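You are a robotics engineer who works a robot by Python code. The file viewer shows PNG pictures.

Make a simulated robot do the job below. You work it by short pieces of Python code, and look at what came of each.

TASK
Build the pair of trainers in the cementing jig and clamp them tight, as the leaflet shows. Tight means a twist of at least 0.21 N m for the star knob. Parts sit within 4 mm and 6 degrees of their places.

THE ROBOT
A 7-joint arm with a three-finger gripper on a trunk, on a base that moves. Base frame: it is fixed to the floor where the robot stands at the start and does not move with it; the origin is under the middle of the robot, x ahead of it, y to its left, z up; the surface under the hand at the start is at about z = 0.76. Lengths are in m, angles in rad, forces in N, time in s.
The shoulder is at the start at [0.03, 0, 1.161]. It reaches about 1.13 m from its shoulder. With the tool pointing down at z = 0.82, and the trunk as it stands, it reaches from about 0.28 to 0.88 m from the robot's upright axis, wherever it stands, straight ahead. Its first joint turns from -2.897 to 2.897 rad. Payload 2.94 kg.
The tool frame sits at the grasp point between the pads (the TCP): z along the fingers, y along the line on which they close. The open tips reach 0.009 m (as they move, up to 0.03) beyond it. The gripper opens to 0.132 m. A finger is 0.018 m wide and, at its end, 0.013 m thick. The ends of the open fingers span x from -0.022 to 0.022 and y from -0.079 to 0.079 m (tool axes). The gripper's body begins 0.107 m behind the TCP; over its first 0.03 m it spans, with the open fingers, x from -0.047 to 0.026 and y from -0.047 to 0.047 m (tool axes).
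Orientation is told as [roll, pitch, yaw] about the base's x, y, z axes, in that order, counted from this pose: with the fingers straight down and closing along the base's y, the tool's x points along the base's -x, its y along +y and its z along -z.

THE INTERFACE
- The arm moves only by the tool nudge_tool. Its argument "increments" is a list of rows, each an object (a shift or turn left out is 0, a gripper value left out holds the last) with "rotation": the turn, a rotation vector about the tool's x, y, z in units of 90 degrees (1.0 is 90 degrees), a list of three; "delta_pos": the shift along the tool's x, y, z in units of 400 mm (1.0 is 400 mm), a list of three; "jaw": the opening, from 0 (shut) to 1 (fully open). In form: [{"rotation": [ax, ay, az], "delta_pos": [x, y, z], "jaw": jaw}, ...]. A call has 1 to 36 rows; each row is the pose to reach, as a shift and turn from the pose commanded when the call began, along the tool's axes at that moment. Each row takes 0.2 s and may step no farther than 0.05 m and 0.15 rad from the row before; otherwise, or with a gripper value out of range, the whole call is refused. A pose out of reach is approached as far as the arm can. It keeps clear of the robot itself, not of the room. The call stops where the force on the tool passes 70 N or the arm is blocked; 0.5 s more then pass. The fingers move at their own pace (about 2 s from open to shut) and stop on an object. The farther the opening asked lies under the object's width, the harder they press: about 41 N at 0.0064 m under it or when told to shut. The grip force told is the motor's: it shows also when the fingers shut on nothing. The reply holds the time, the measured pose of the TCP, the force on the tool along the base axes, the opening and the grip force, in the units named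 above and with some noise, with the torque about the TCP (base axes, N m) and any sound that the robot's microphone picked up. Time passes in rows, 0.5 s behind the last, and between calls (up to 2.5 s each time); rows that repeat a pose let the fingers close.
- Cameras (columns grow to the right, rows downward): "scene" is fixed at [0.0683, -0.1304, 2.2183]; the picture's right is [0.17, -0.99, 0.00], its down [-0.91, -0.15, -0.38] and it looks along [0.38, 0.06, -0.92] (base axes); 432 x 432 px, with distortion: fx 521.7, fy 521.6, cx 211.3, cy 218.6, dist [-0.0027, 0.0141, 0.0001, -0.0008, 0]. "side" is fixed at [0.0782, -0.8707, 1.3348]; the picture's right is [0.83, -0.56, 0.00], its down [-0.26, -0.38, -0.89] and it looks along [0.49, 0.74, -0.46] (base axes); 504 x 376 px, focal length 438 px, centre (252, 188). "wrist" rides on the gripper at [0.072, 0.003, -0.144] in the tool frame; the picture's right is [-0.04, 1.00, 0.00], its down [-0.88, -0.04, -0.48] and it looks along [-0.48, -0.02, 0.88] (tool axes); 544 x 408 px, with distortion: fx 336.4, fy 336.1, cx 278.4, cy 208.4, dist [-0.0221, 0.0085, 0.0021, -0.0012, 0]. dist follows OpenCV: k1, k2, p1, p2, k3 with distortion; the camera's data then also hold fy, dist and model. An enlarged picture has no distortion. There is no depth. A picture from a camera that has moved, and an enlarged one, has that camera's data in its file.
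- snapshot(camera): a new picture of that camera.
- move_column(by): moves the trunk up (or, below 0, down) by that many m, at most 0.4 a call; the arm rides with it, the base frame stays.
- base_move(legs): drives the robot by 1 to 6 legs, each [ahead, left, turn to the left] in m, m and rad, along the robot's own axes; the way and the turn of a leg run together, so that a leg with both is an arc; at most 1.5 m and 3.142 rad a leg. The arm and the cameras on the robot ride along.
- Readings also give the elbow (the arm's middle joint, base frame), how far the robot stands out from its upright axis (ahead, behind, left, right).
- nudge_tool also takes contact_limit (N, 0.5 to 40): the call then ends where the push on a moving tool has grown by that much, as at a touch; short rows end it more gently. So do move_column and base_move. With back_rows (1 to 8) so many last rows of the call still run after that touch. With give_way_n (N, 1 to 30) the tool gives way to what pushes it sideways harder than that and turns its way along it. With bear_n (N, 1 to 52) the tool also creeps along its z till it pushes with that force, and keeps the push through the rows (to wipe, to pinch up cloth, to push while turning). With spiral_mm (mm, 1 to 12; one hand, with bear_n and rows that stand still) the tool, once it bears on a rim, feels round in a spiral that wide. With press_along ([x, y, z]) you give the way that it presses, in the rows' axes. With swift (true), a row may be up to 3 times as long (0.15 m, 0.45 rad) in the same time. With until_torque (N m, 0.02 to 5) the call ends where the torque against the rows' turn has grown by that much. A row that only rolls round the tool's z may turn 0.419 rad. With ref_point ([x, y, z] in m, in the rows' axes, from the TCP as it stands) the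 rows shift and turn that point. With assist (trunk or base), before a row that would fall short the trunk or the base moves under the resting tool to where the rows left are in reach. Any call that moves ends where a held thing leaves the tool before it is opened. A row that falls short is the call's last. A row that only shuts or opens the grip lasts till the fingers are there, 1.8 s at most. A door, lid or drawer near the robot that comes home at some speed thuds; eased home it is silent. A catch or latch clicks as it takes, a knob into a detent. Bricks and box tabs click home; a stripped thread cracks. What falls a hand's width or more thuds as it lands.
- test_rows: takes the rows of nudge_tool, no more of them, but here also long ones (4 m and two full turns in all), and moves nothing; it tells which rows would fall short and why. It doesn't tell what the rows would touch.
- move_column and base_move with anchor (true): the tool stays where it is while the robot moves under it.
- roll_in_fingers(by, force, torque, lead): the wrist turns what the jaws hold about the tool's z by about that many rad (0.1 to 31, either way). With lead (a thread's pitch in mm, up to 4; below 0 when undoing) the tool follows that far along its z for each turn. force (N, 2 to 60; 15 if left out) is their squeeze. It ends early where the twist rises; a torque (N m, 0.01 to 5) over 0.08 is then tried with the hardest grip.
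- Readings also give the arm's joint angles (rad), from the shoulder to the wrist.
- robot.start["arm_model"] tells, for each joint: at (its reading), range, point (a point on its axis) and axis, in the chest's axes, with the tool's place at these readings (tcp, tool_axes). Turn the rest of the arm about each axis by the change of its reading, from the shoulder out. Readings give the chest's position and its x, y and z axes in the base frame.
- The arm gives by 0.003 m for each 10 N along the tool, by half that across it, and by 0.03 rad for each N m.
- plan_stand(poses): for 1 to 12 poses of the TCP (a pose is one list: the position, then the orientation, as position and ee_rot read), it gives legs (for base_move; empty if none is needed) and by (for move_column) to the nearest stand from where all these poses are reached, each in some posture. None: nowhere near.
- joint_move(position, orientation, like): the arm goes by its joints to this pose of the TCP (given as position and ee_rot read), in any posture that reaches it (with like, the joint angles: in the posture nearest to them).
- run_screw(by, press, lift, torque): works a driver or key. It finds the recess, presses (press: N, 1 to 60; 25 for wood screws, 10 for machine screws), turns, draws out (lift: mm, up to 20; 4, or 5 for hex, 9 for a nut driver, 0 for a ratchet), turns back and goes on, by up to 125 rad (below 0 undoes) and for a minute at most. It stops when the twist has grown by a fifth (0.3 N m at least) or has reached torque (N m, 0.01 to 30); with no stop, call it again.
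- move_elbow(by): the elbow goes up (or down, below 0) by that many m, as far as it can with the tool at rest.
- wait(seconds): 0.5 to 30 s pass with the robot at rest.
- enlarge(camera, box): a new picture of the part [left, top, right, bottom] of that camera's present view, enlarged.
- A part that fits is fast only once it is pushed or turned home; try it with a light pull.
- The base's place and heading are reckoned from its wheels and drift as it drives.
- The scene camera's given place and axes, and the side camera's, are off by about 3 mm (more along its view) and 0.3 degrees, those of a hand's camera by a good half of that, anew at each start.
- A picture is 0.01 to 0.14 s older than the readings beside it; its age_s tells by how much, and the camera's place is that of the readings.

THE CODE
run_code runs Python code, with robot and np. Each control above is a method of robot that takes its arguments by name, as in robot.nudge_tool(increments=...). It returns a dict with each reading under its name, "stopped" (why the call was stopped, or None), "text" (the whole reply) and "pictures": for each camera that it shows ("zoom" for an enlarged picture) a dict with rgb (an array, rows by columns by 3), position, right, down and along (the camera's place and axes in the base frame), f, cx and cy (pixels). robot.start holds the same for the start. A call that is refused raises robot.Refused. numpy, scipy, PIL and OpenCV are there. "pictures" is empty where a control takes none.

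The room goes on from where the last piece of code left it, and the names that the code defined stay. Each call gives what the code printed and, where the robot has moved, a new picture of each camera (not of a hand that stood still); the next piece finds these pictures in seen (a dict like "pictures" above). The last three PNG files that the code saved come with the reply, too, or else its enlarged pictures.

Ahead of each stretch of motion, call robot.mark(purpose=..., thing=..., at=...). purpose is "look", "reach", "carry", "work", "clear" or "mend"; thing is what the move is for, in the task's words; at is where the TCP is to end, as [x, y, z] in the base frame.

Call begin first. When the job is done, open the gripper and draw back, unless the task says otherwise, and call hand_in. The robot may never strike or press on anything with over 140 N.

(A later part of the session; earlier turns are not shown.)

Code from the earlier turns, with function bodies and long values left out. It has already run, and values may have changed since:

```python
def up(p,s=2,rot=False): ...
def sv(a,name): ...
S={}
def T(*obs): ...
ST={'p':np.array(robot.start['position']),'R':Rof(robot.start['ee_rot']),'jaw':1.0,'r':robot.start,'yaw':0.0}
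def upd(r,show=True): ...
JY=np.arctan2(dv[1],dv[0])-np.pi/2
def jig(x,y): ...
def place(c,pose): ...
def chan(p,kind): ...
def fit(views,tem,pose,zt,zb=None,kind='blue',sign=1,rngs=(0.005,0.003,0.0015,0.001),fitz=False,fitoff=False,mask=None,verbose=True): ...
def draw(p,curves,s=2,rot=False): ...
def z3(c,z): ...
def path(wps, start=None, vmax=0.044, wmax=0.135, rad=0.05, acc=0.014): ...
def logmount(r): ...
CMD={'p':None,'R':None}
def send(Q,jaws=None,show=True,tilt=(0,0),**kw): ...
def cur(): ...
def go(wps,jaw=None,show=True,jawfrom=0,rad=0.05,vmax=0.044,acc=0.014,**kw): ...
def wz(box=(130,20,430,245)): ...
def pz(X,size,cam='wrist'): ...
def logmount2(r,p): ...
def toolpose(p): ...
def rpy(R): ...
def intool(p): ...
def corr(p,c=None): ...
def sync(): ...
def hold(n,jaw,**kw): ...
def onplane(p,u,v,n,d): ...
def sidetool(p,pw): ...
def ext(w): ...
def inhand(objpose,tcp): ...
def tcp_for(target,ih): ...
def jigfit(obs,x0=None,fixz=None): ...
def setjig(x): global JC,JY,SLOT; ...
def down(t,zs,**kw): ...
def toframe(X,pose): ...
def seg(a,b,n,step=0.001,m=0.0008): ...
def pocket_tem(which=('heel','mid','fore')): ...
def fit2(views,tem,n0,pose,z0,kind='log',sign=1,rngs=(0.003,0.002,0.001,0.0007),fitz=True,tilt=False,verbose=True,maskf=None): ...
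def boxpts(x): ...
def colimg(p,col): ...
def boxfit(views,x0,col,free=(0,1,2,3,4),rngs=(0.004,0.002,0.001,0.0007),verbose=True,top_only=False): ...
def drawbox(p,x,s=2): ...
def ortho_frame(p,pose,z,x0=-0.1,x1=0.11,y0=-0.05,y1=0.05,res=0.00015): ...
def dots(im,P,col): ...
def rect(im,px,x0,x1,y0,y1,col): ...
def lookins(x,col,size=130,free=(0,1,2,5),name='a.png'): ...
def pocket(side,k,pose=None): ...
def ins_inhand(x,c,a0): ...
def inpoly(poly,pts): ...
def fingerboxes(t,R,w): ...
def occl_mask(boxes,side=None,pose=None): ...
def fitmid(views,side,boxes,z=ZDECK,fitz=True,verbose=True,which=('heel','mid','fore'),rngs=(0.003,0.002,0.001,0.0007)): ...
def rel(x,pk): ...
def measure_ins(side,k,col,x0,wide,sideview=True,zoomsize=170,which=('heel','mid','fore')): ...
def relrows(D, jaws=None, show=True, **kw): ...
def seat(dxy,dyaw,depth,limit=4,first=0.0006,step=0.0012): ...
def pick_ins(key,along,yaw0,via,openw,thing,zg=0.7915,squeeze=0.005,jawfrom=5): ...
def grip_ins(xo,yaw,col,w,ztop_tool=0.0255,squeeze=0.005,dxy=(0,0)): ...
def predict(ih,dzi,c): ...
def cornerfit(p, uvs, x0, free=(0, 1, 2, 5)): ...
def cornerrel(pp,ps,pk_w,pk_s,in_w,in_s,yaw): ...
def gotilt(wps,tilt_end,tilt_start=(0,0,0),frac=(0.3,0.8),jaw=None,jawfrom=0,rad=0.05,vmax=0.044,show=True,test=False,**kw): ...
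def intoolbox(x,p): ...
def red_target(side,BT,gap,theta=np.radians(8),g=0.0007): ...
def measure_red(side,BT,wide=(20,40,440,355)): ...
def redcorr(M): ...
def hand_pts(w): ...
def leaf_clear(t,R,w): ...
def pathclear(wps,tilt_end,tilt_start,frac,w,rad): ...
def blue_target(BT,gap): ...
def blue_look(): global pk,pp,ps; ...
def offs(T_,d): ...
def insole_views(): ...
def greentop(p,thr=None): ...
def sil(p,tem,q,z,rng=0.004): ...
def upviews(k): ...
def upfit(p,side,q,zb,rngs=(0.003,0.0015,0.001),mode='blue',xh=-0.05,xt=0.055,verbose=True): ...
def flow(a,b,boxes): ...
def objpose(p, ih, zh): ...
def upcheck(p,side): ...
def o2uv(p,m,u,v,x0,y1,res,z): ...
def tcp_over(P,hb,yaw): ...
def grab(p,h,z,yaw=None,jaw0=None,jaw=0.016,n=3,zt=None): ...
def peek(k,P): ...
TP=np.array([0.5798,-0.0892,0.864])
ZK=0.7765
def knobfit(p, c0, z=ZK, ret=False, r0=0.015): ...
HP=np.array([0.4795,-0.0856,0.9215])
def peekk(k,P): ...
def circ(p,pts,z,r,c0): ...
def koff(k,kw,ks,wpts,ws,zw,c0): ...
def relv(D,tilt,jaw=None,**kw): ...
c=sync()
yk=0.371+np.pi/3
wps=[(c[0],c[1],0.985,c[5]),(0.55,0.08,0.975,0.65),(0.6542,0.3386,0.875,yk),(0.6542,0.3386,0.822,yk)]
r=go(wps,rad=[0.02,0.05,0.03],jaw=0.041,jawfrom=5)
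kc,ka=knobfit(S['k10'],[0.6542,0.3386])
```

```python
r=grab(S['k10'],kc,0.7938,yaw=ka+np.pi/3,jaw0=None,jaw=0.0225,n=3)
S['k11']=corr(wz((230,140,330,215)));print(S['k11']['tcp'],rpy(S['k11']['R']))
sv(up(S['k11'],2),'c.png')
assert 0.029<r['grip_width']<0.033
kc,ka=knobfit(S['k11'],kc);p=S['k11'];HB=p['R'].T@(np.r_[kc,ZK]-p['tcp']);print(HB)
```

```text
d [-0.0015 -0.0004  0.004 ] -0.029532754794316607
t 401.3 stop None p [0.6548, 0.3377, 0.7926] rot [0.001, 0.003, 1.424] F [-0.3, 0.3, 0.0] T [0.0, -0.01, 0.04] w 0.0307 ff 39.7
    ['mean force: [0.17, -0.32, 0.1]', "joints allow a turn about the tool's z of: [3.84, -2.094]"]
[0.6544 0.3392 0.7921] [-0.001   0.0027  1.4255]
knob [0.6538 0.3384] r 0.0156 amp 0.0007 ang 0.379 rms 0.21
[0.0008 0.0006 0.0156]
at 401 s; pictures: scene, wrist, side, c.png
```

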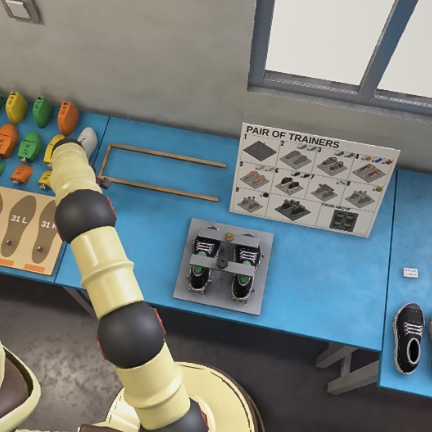

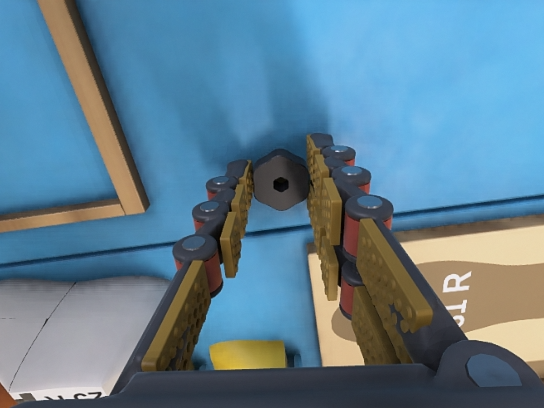

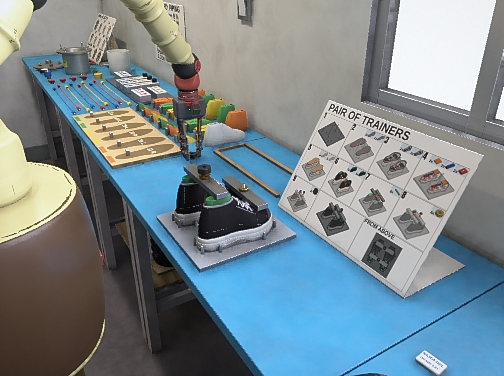

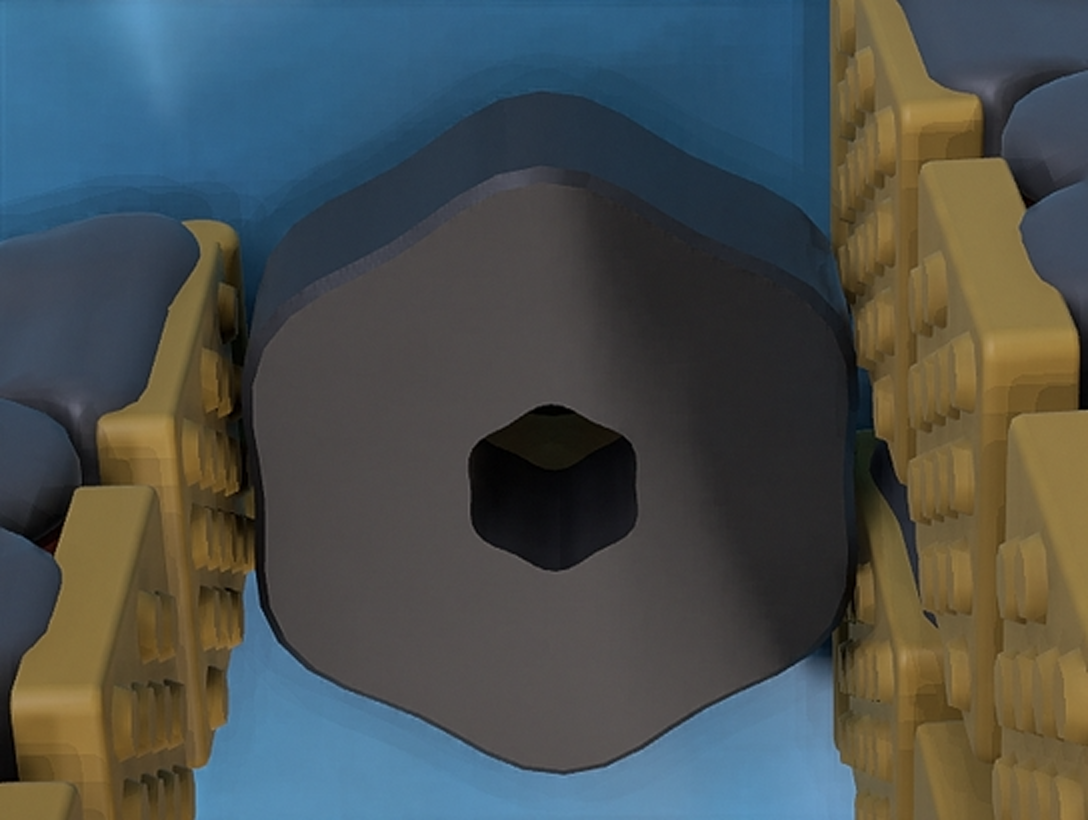

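```python
yk=1.425;t=np.array([0.5799,-0.0888]);zh=0.903
c=sync()
robot.mark(purpose='carry',thing='star knob',at=[t[0],t[1],0.897])
wps=[(c[0],c[1],0.845,c[5]),(0.60,0.09,0.925,yk),(t[0],t[1],0.925,yk),(t[0],t[1],zh,yk)]
r=go(wps,rad=[0.03,0.05,0.015])
peekk('k12',TP)
print(T((S['w12'],573/2,608/2),(S['w12s'],497/2,414/2)),T((S['w12'],572/2,525/2),(S['w12s'],500/2,508/2)))
```

```text
t 404.8 stop None p [0.5785, -0.0909, 0.9026] rot [-0.004, -0.004, 1.426] F [-1.8, -0.5, -0.3] T [0.01, 0.0, 0.01] w 0.0294 ff 28.7
    ["joints allow a turn about the tool's z of: [4.363, -1.396]"]
[ 0.5765 -0.0901  0.903 ] [-0.0023 -0.0025  1.4251]
(array([ 0.5787, -0.0889,  0.8652]), array([0.7788, 0.7788])) (array([ 0.5787, -0.0893,  0.8554]), array([0.7789, 0.7789]))
at 405 s; pictures: scene, wrist, side, a.png, b.png
```

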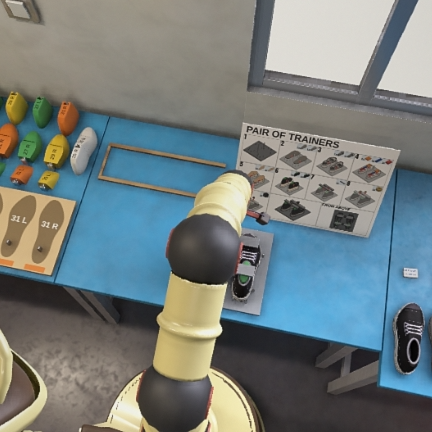

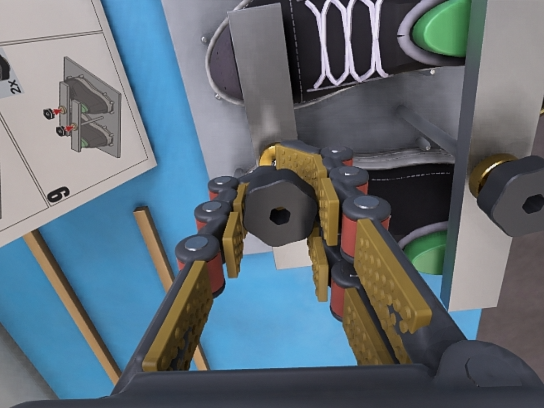

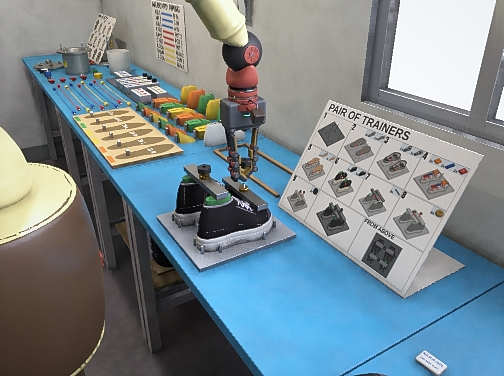

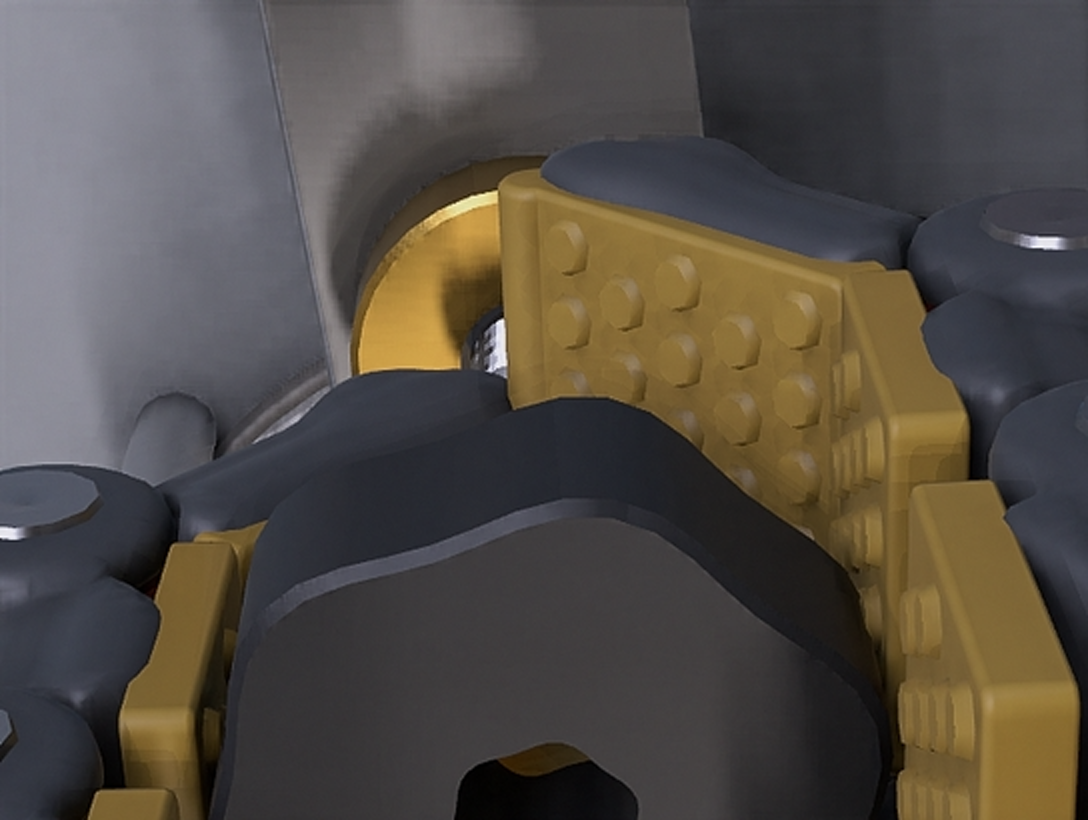

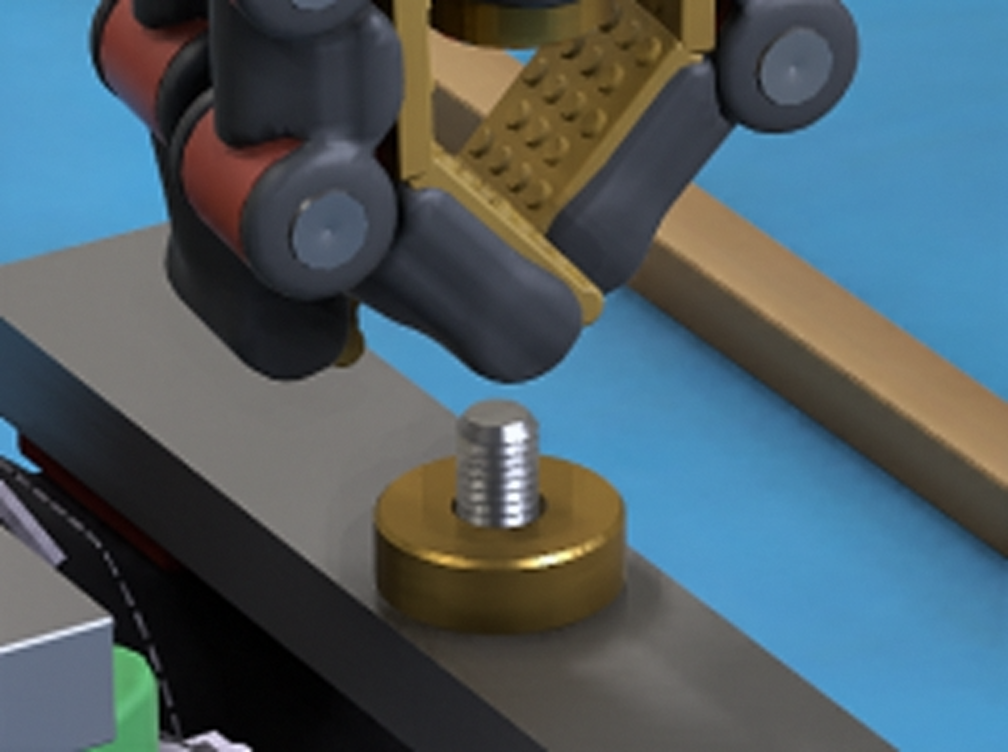

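```python
S['x1']=corr(wz((190,120,370,270)));S['x1s']=pz([0.578,-0.09,0.905],60,'side')
print(S['x1']['tcp'],rpy(S['x1']['R']))
sv(up(S['x1'],3),'a.png');sv(up(S['x1s'],3),'b.png')
print(ST['r']['text'])
```

```text
[ 0.5765 -0.0901  0.903 ] [-0.0023 -0.0025  1.4251]
t: 404.8
position: [0.5785, -0.0909, 0.9026]
ee_rot: [-0.004, -0.004, 1.426]
contact_force: [-1.8, -0.5, -0.3]
wrist_torque: [0.01, 0.0, 0.01]
grip_width: 0.0294
finger_force: 28.7
joint angles: [0.063, 0.222, 0.642, 1.681, 0.01, 0.588, -1.497]
elbow: [0.3067, -0.0754, 1.4931]
joints allow a turn about the tool's z of: [4.363, -1.396]
trunk travel left (down, up): [-0.225, 0.315]
robot x, y, heading: [0.03, -0.0633, 0.002]
stands out: [0.602, 0.295, 0.275, 0.27]
chest position: [0.036, -0.0605, 1.1598]
chest axes: [[1.0, -0.0002, -0.0047], [0.0002, 1.0, -0.0007], [0.0047, 0.0007, 1.0]]
at 405 s; pictures: a.png, b.png
```

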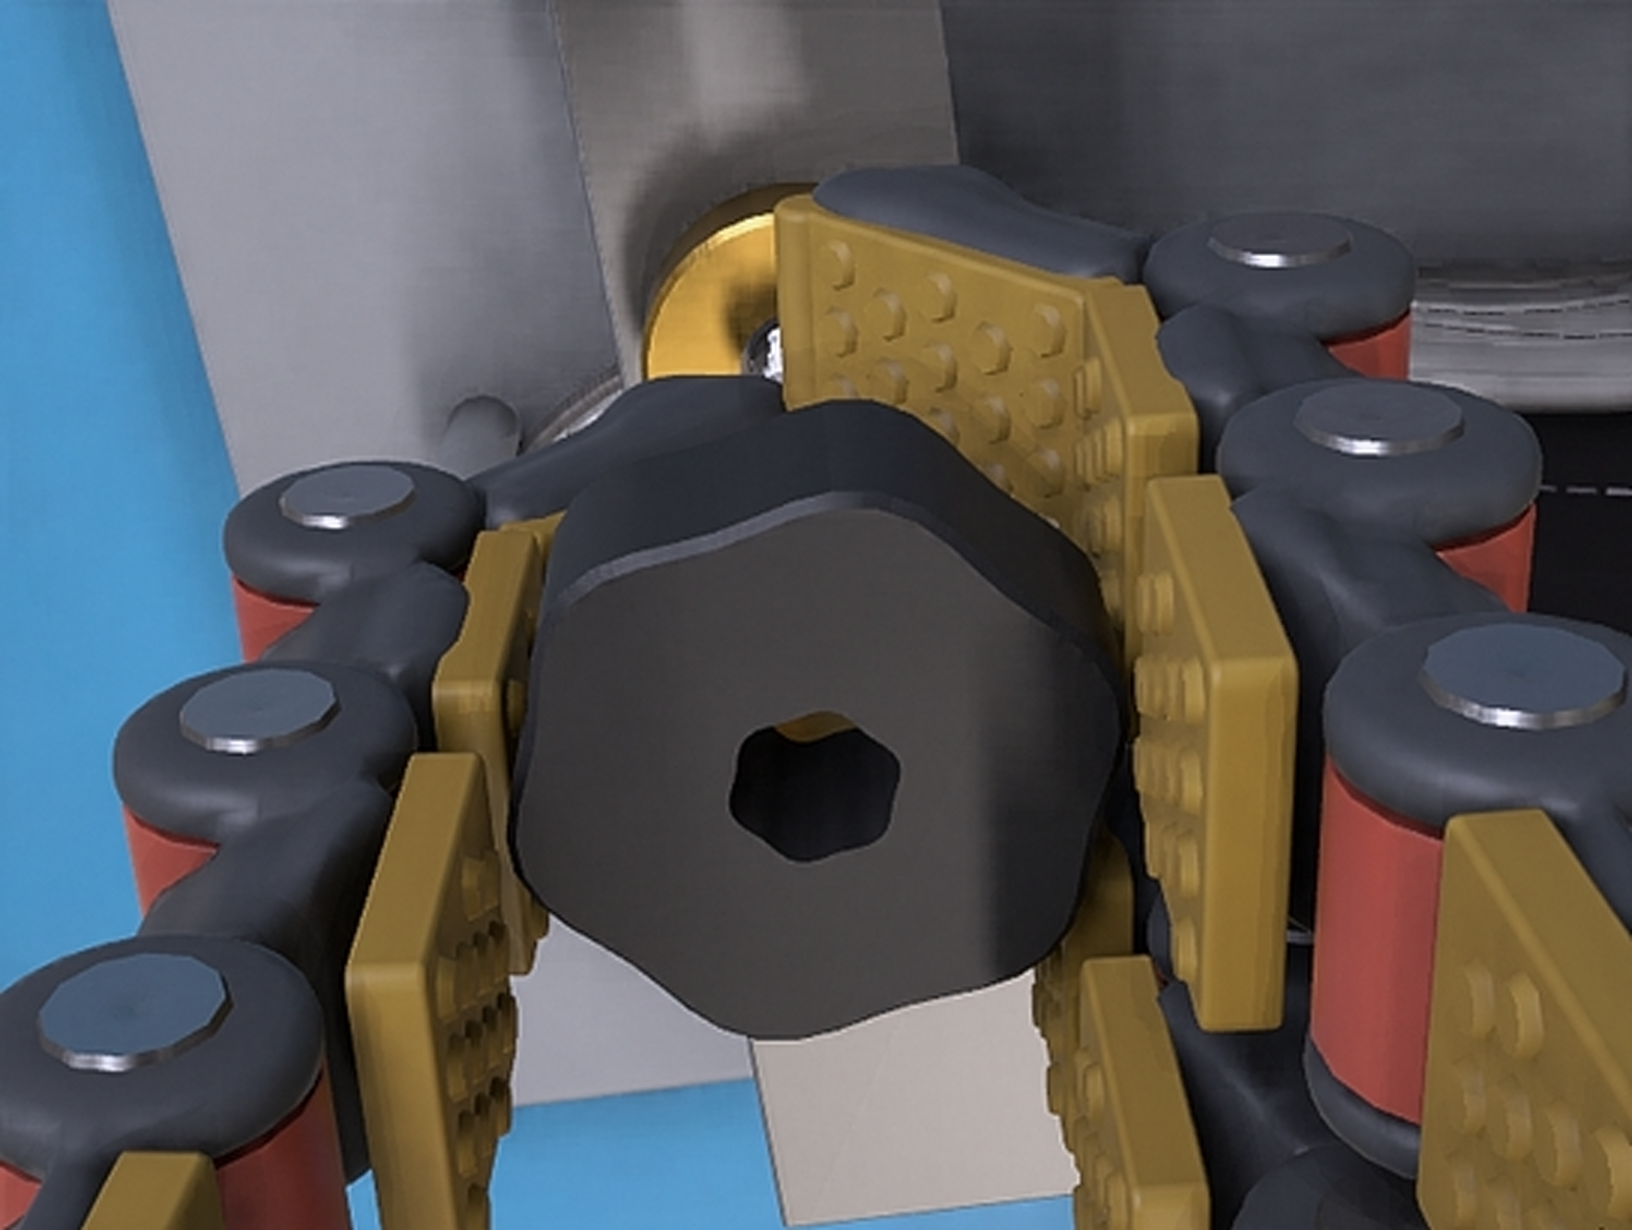

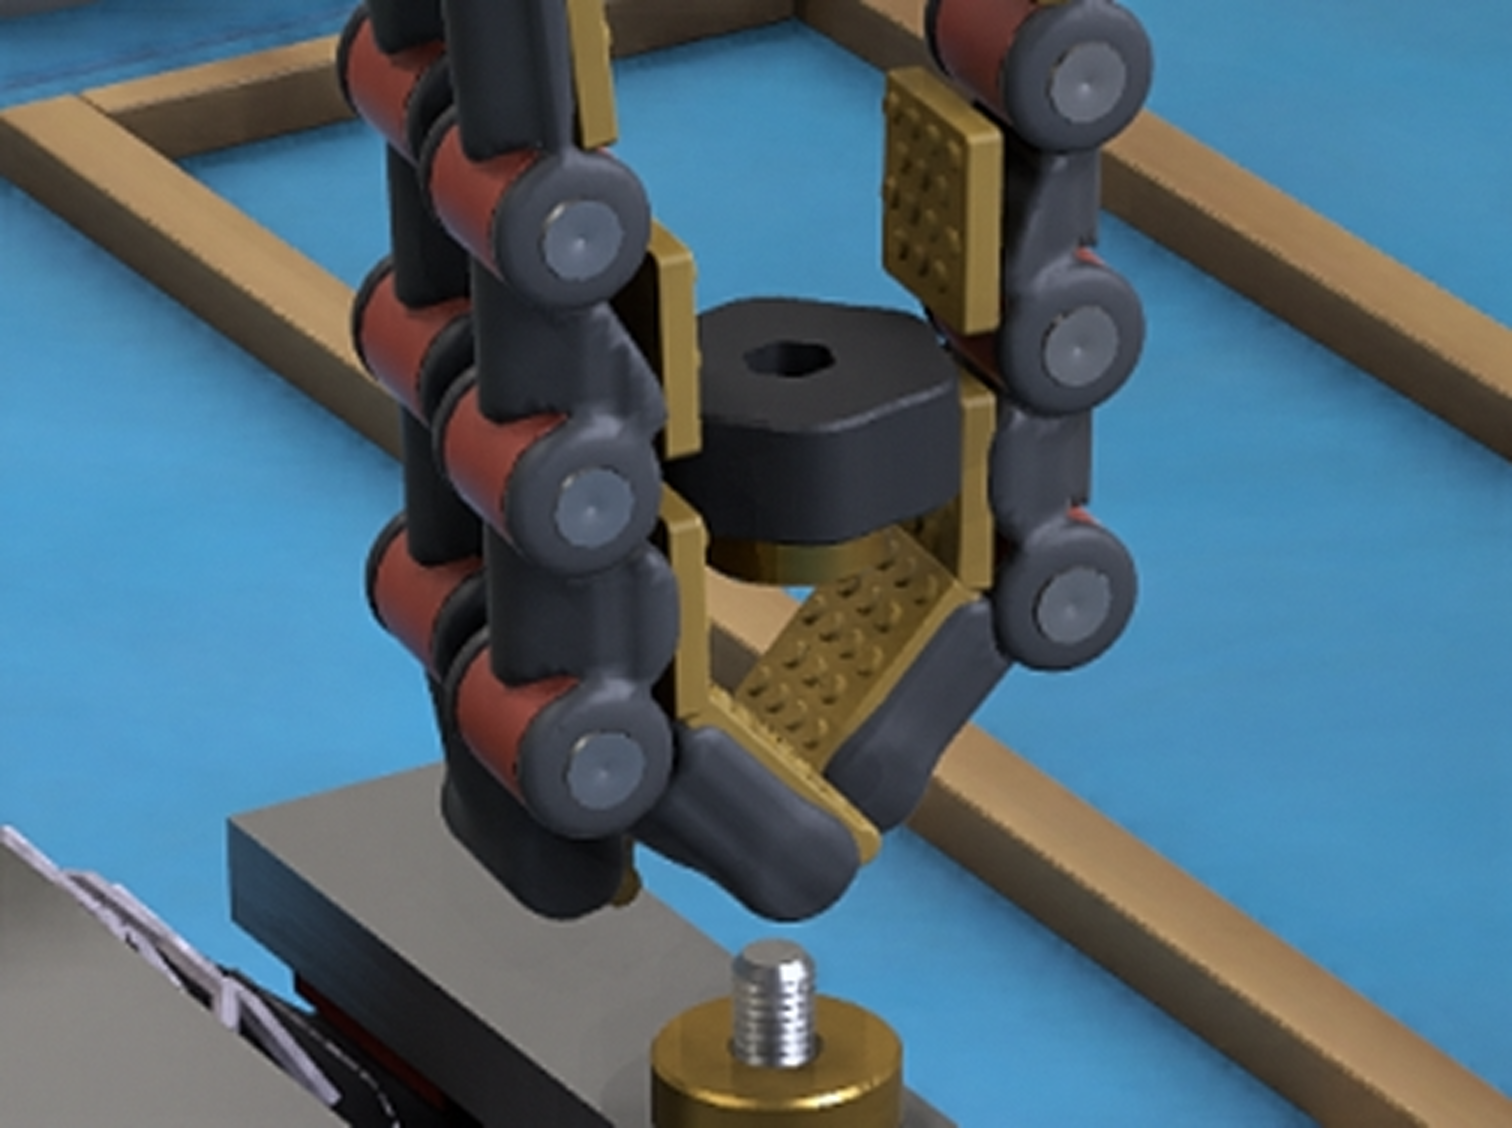

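```python
c=sync();yk=JY+np.pi/2
robot.mark(purpose='mend',thing='star knob',at=[0.57,-0.29,0.7905])
wps=[(c[0],c[1]-0.01,0.915,c[5]),(0.57,-0.29,0.905,yk),(0.57,-0.29,0.7905,yk)]
r=go(wps,rad=[0.01,0.06],vmax=0.035,acc=0.010)
def xl(k):
    S[k]=corr(wz((190,120,370,270)));S[k+'s']=pz(S[k]['tcp']+[0,0,-0.005],70,'side');print(S[k]['tcp'],rpy(S[k]['R']))
    sv(up(S[k],2),'a.png');sv(up(S[k+'s'],2),'b.png')
xl('x2')
```

```text
t 408.3 stop None p [0.5721, -0.29, 0.7895] rot [0.003, -0.005, 1.53] F [-0.5, -0.5, -0.6] T [0.01, -0.03, -0.01] w 0.0294 ff 28.3
    ["joints allow a turn about the tool's z of: [4.887, -1.047]"]
[ 0.5712 -0.2899  0.7891] [ 0.0029 -0.0018  1.528 ]
at 408 s; pictures: scene, wrist, side, a.png, b.png
```

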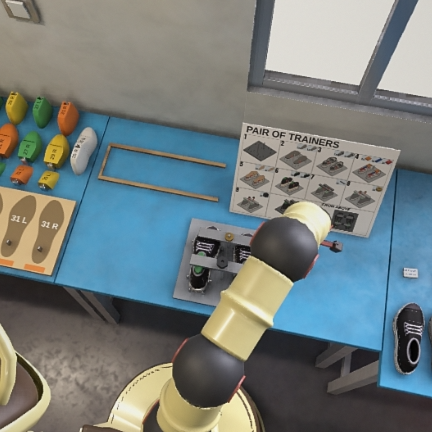

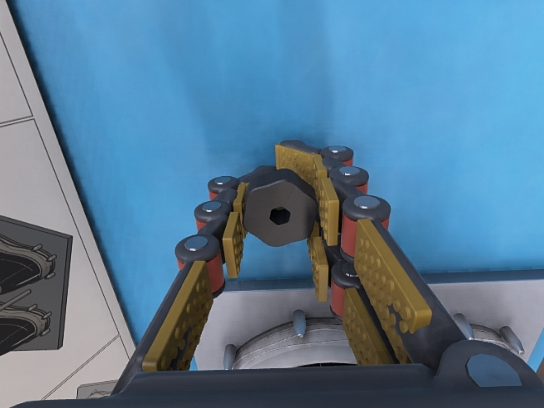

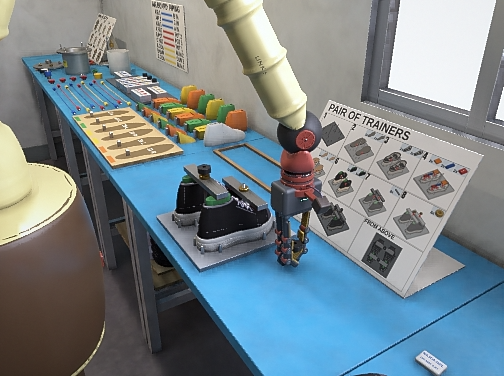

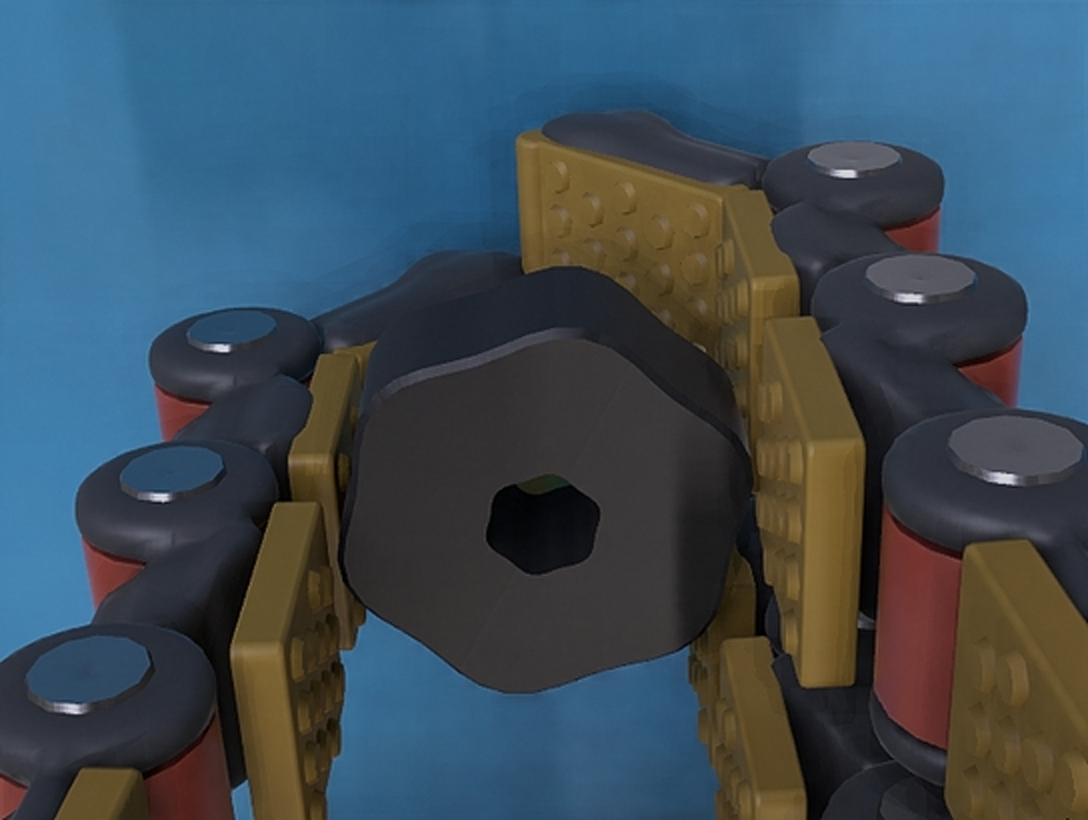

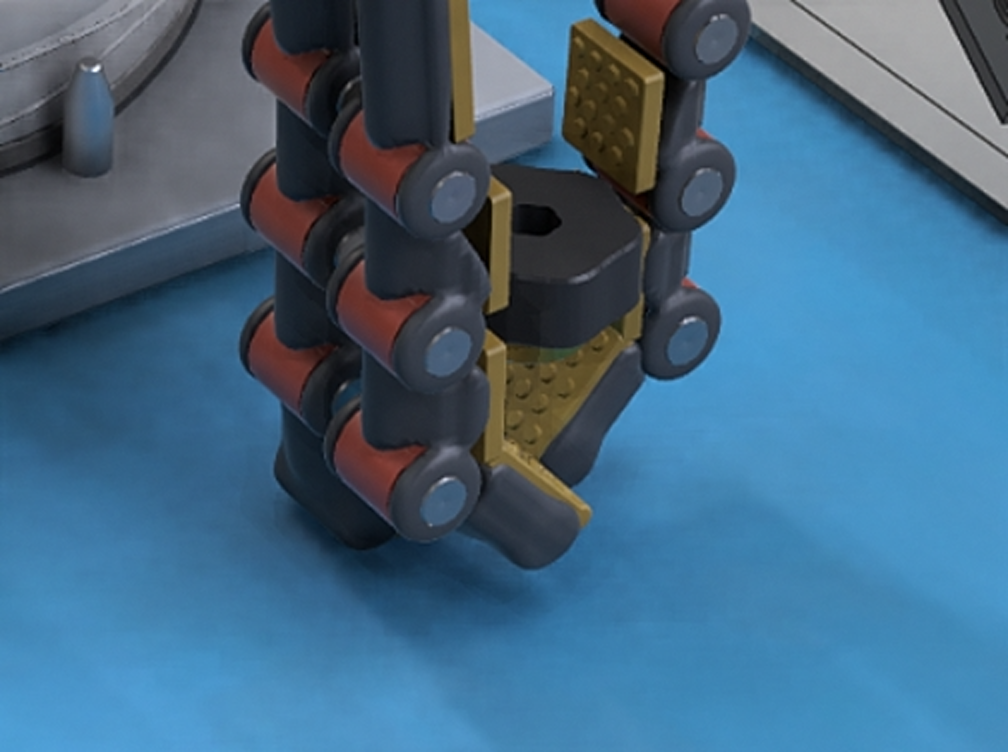

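```python
r=relrows([[0,0,0,0]]*2,0.0257)
xl('x3')
```

```text
t 409.2 stop None p [0.5719, -0.2899, 0.7897] rot [0.003, -0.005, 1.53] F [-0.5, 0.2, 0.5] T [0.0, 0.05, 0.02] w 0.0294 ff 10.6
    ['mean force: [0.04, -0.2, 0.11]', "joints allow a turn about the tool's z of: [4.887, -1.047]"]
[ 0.5709 -0.2898  0.7893] [ 0.0039 -0.0028  1.5283]
at 409 s; pictures: scene, wrist, side, a.png, b.png
```

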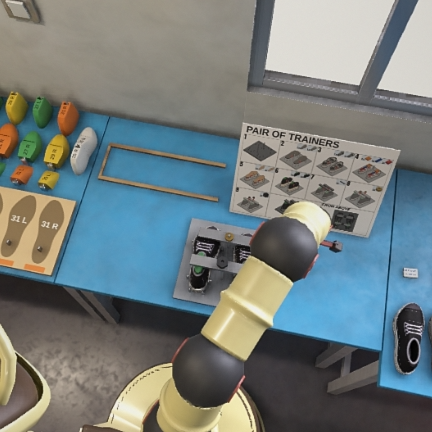

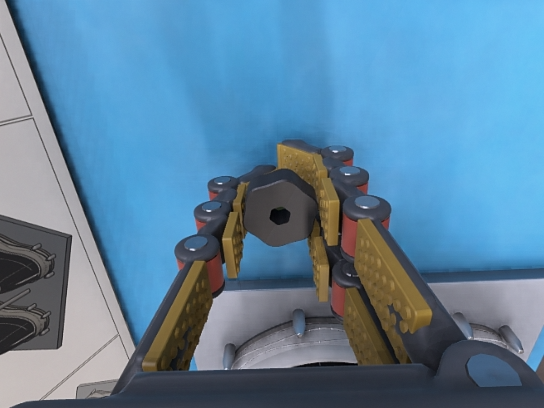

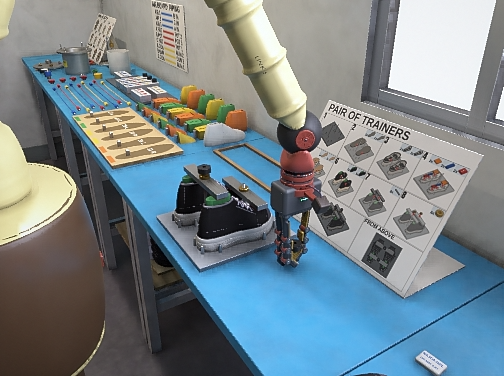

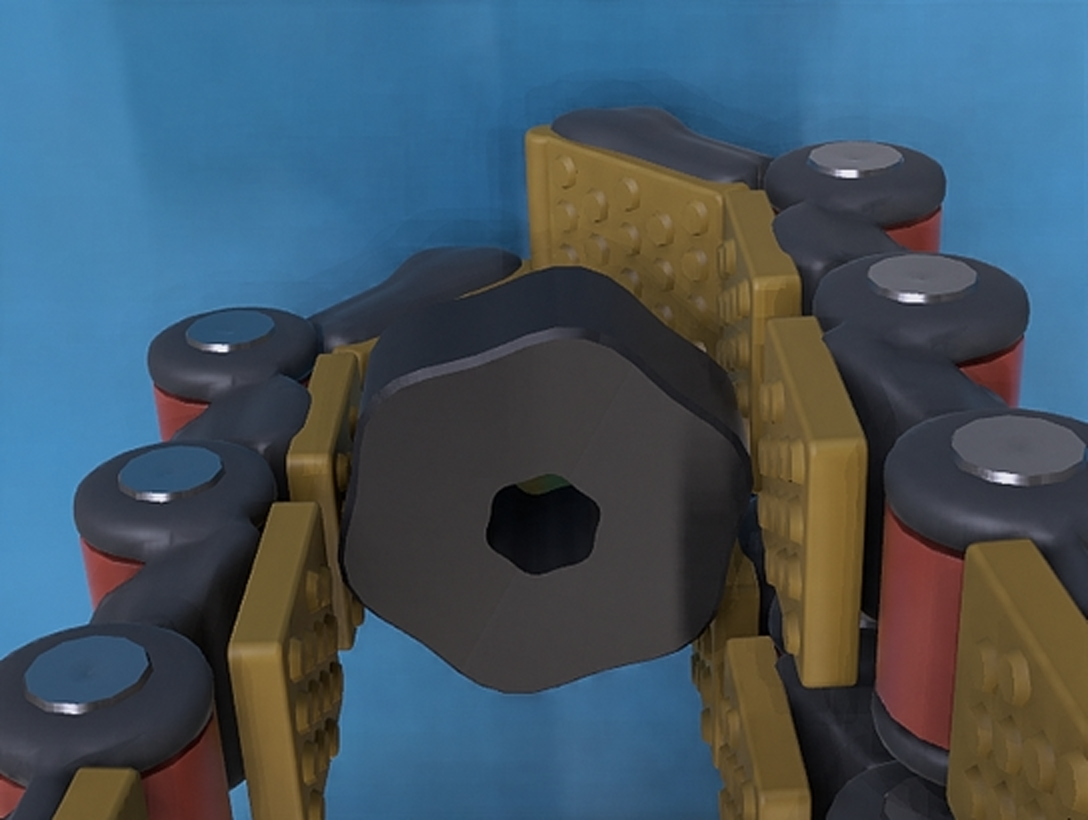

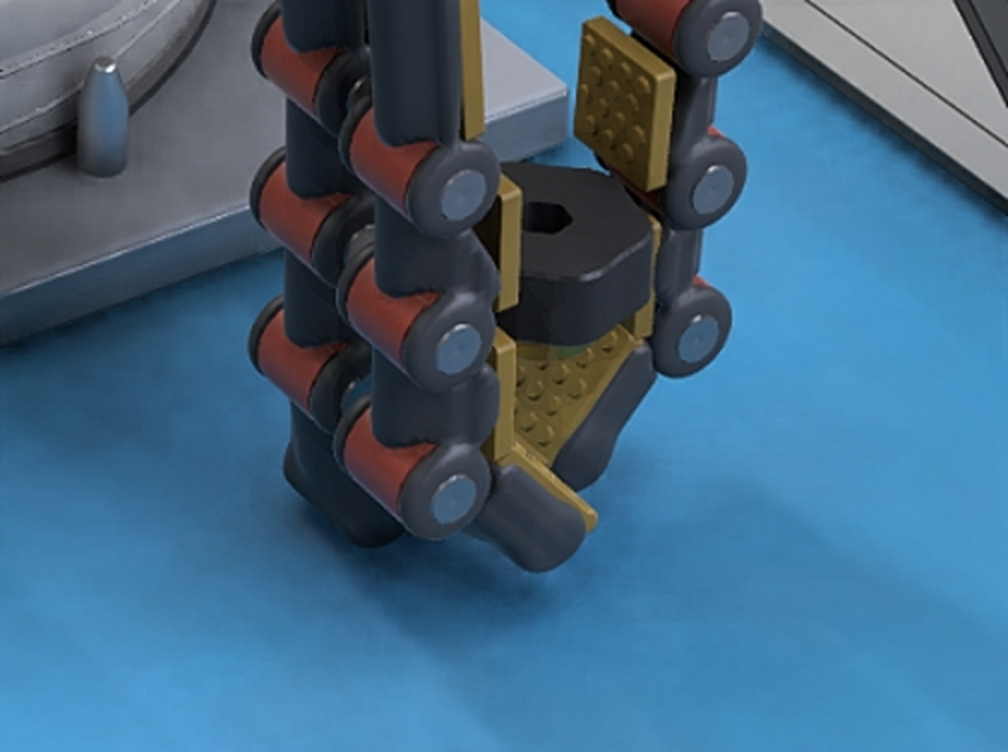

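```python
r=robot.wait(seconds=2.5);upd(r)
xl('x4')
```

```text
t 411.7 stop None p [0.5718, -0.2899, 0.7897] rot [0.003, -0.005, 1.53] F [0.6, -0.6, -0.2] T [0.04, -0.04, 0.04] w 0.0289 ff 12.2
    ['mean force: [-0.04, 0.07, -0.12]']
[ 0.5709 -0.2898  0.7893] [ 0.0039 -0.0028  1.5283]
at 412 s; pictures: scene, wrist, side, a.png, b.png
```

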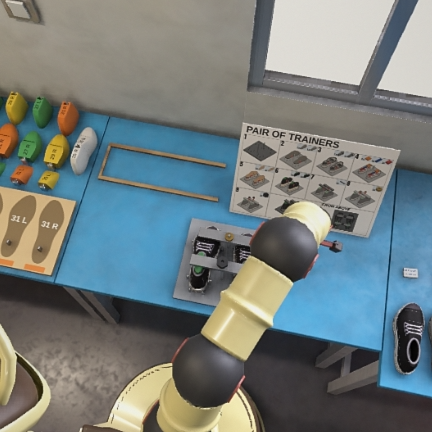

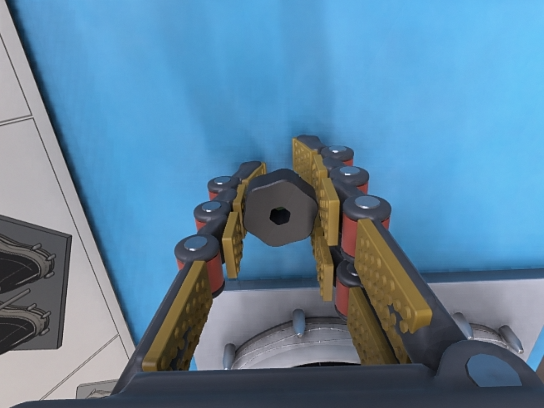

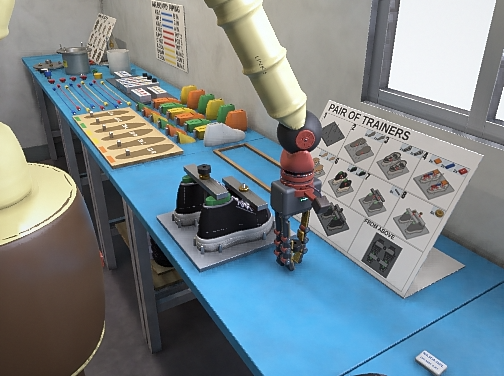

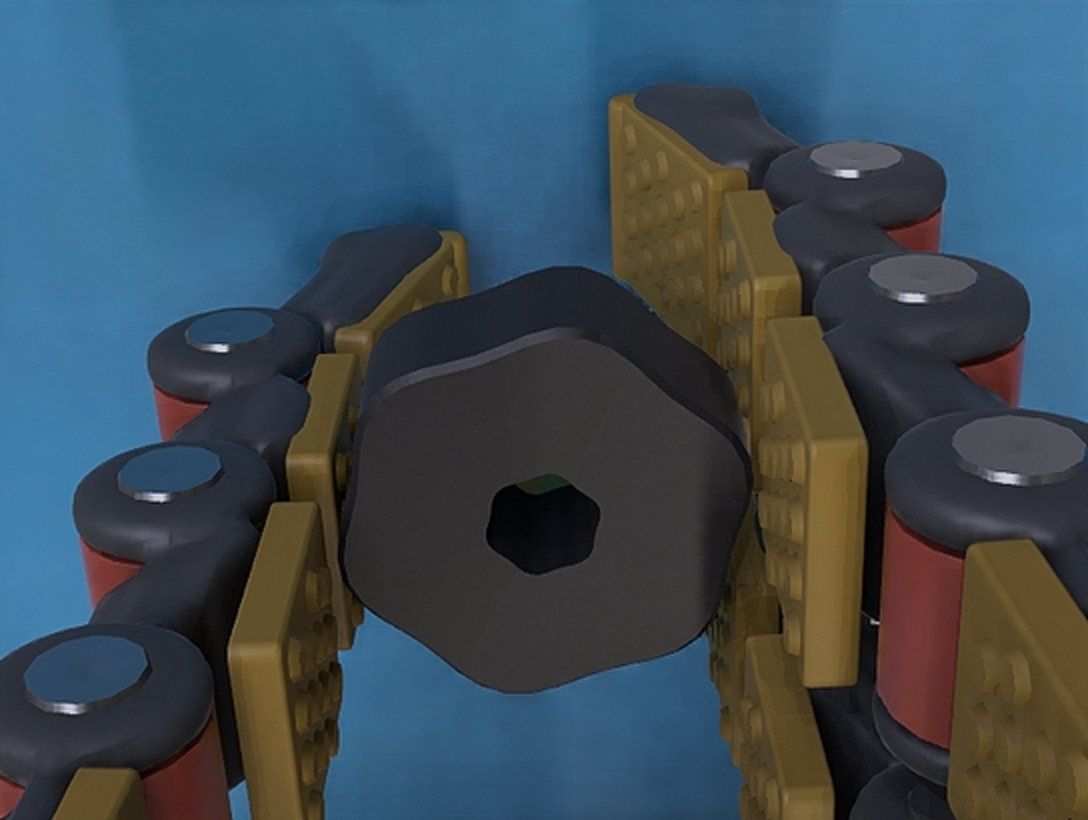

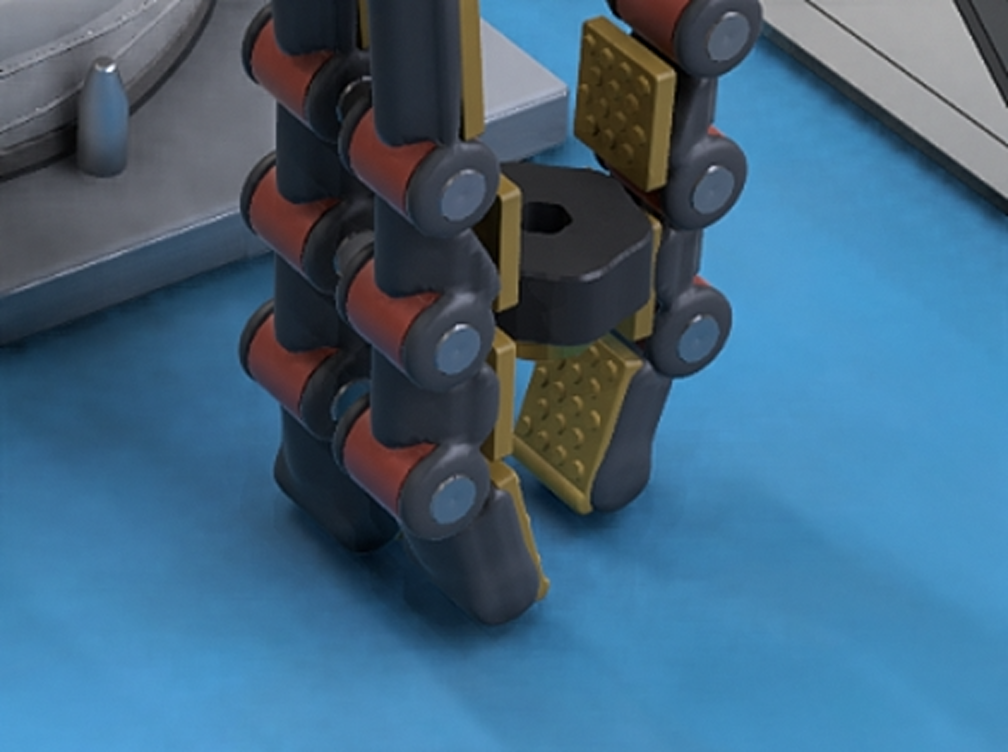

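```python
r=robot.wait(seconds=4);upd(r)
xl('x5')
```

```text
t 415.7 stop None p [0.5719, -0.2899, 0.7897] rot [0.003, -0.005, 1.53] F [-0.1, -1.3, -0.1] T [-0.01, 0.01, -0.02] w 0.0289 ff 11.8
    ['mean force: [0.0, -0.05, -0.25]']
[ 0.5709 -0.2898  0.7893] [ 0.0039 -0.0028  1.5283]
at 416 s; pictures: scene, wrist, side, a.png, b.png
```

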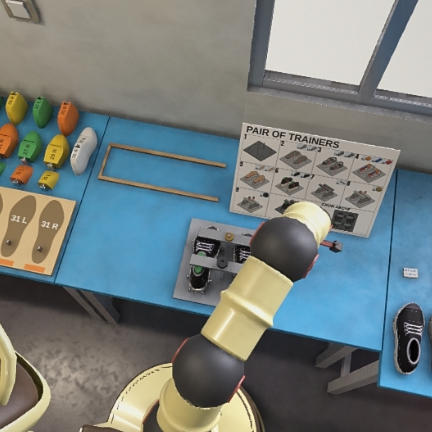

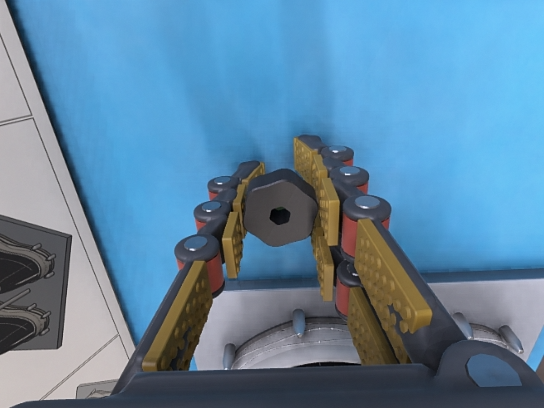

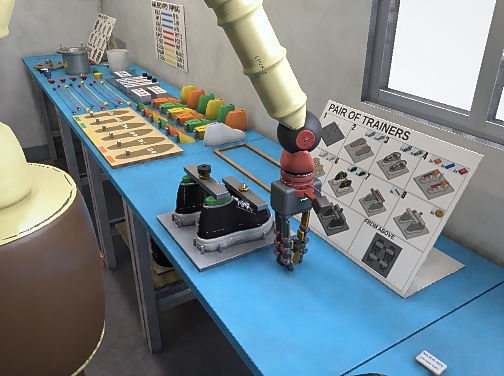

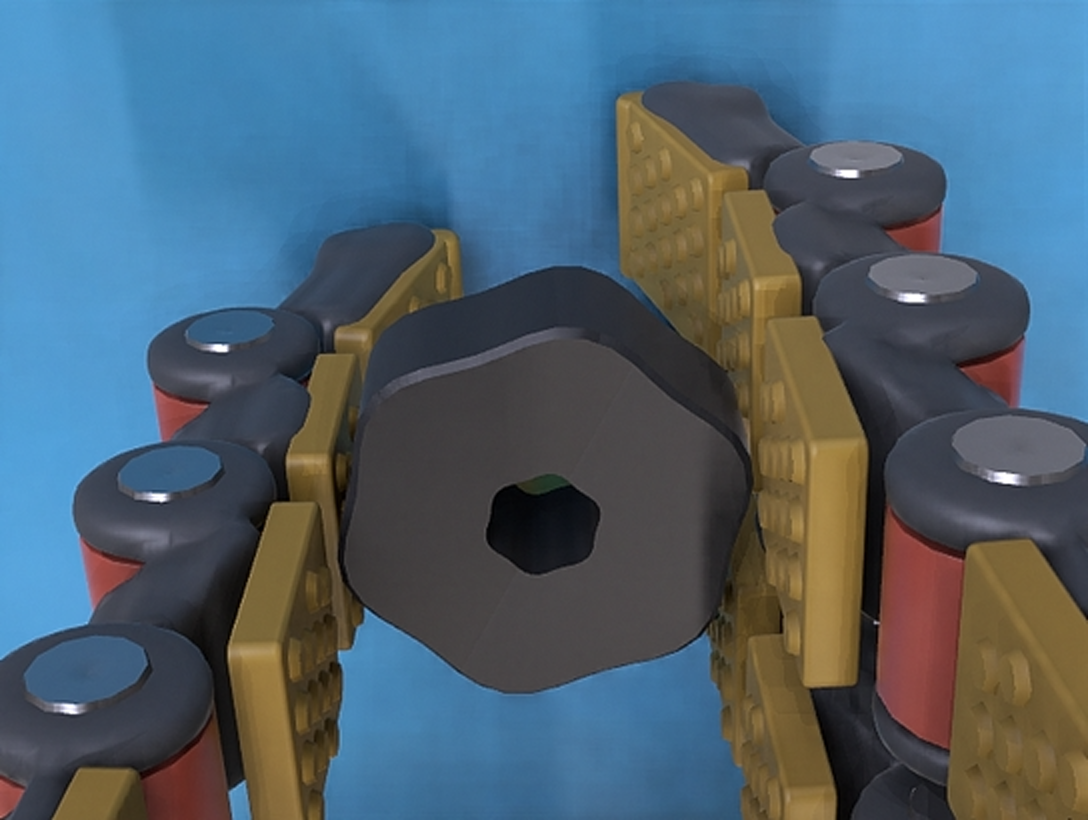

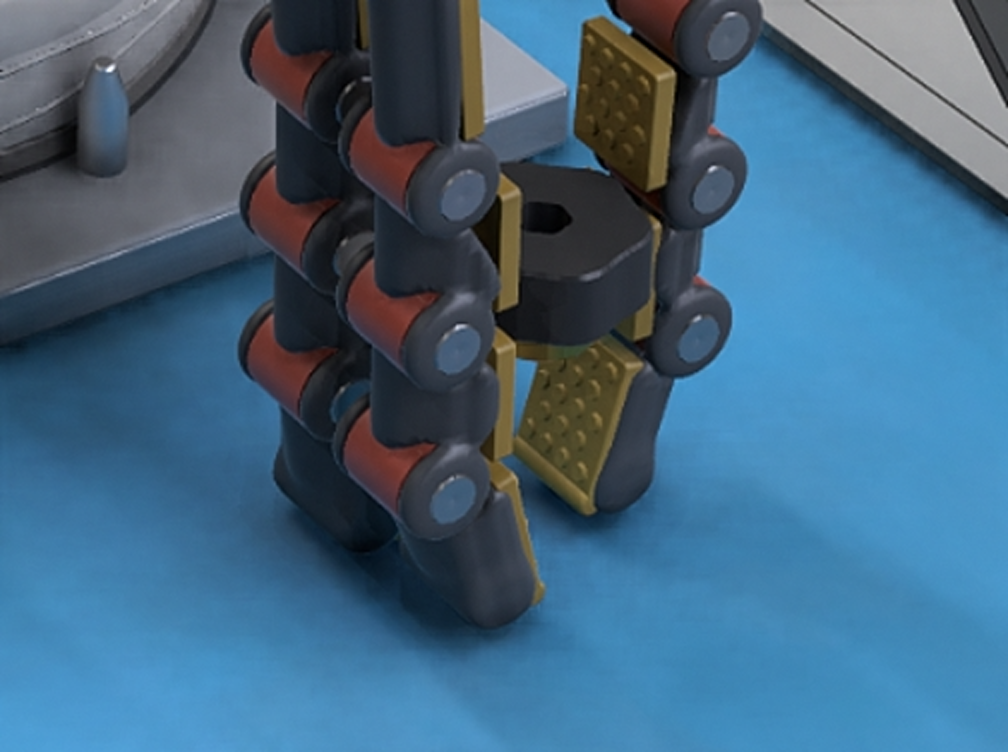

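```python
r=relrows([[0,0,0,0]]*2,0.0288)
r=robot.wait(seconds=3);upd(r)
xl('x6')
```

```text
t 416.9 stop None p [0.5711, -0.2904, 0.7898] rot [-0.002, -0.002, 1.526] F [-0.2, -0.2, 1.0] T [0.02, 0.0, 0.0] w 0.0307 ff 6.4
    ['mean force: [0.17, 0.03, -0.12]', "joints allow a turn about the tool's z of: [4.887, -1.047]"]
t 419.9 stop None p [0.5711, -0.2904, 0.7898] rot [-0.002, -0.002, 1.528] F [0.4, 0.1, -0.1] T [0.02, 0.0, 0.01] w 0.0307 ff 6.3
    ['mean force: [0.03, 0.08, 0.12]']
[ 0.5705 -0.2886  0.7902] [-0.0013 -0.0034  1.5287]
at 420 s; pictures: scene, wrist, side, a.png, b.png
```

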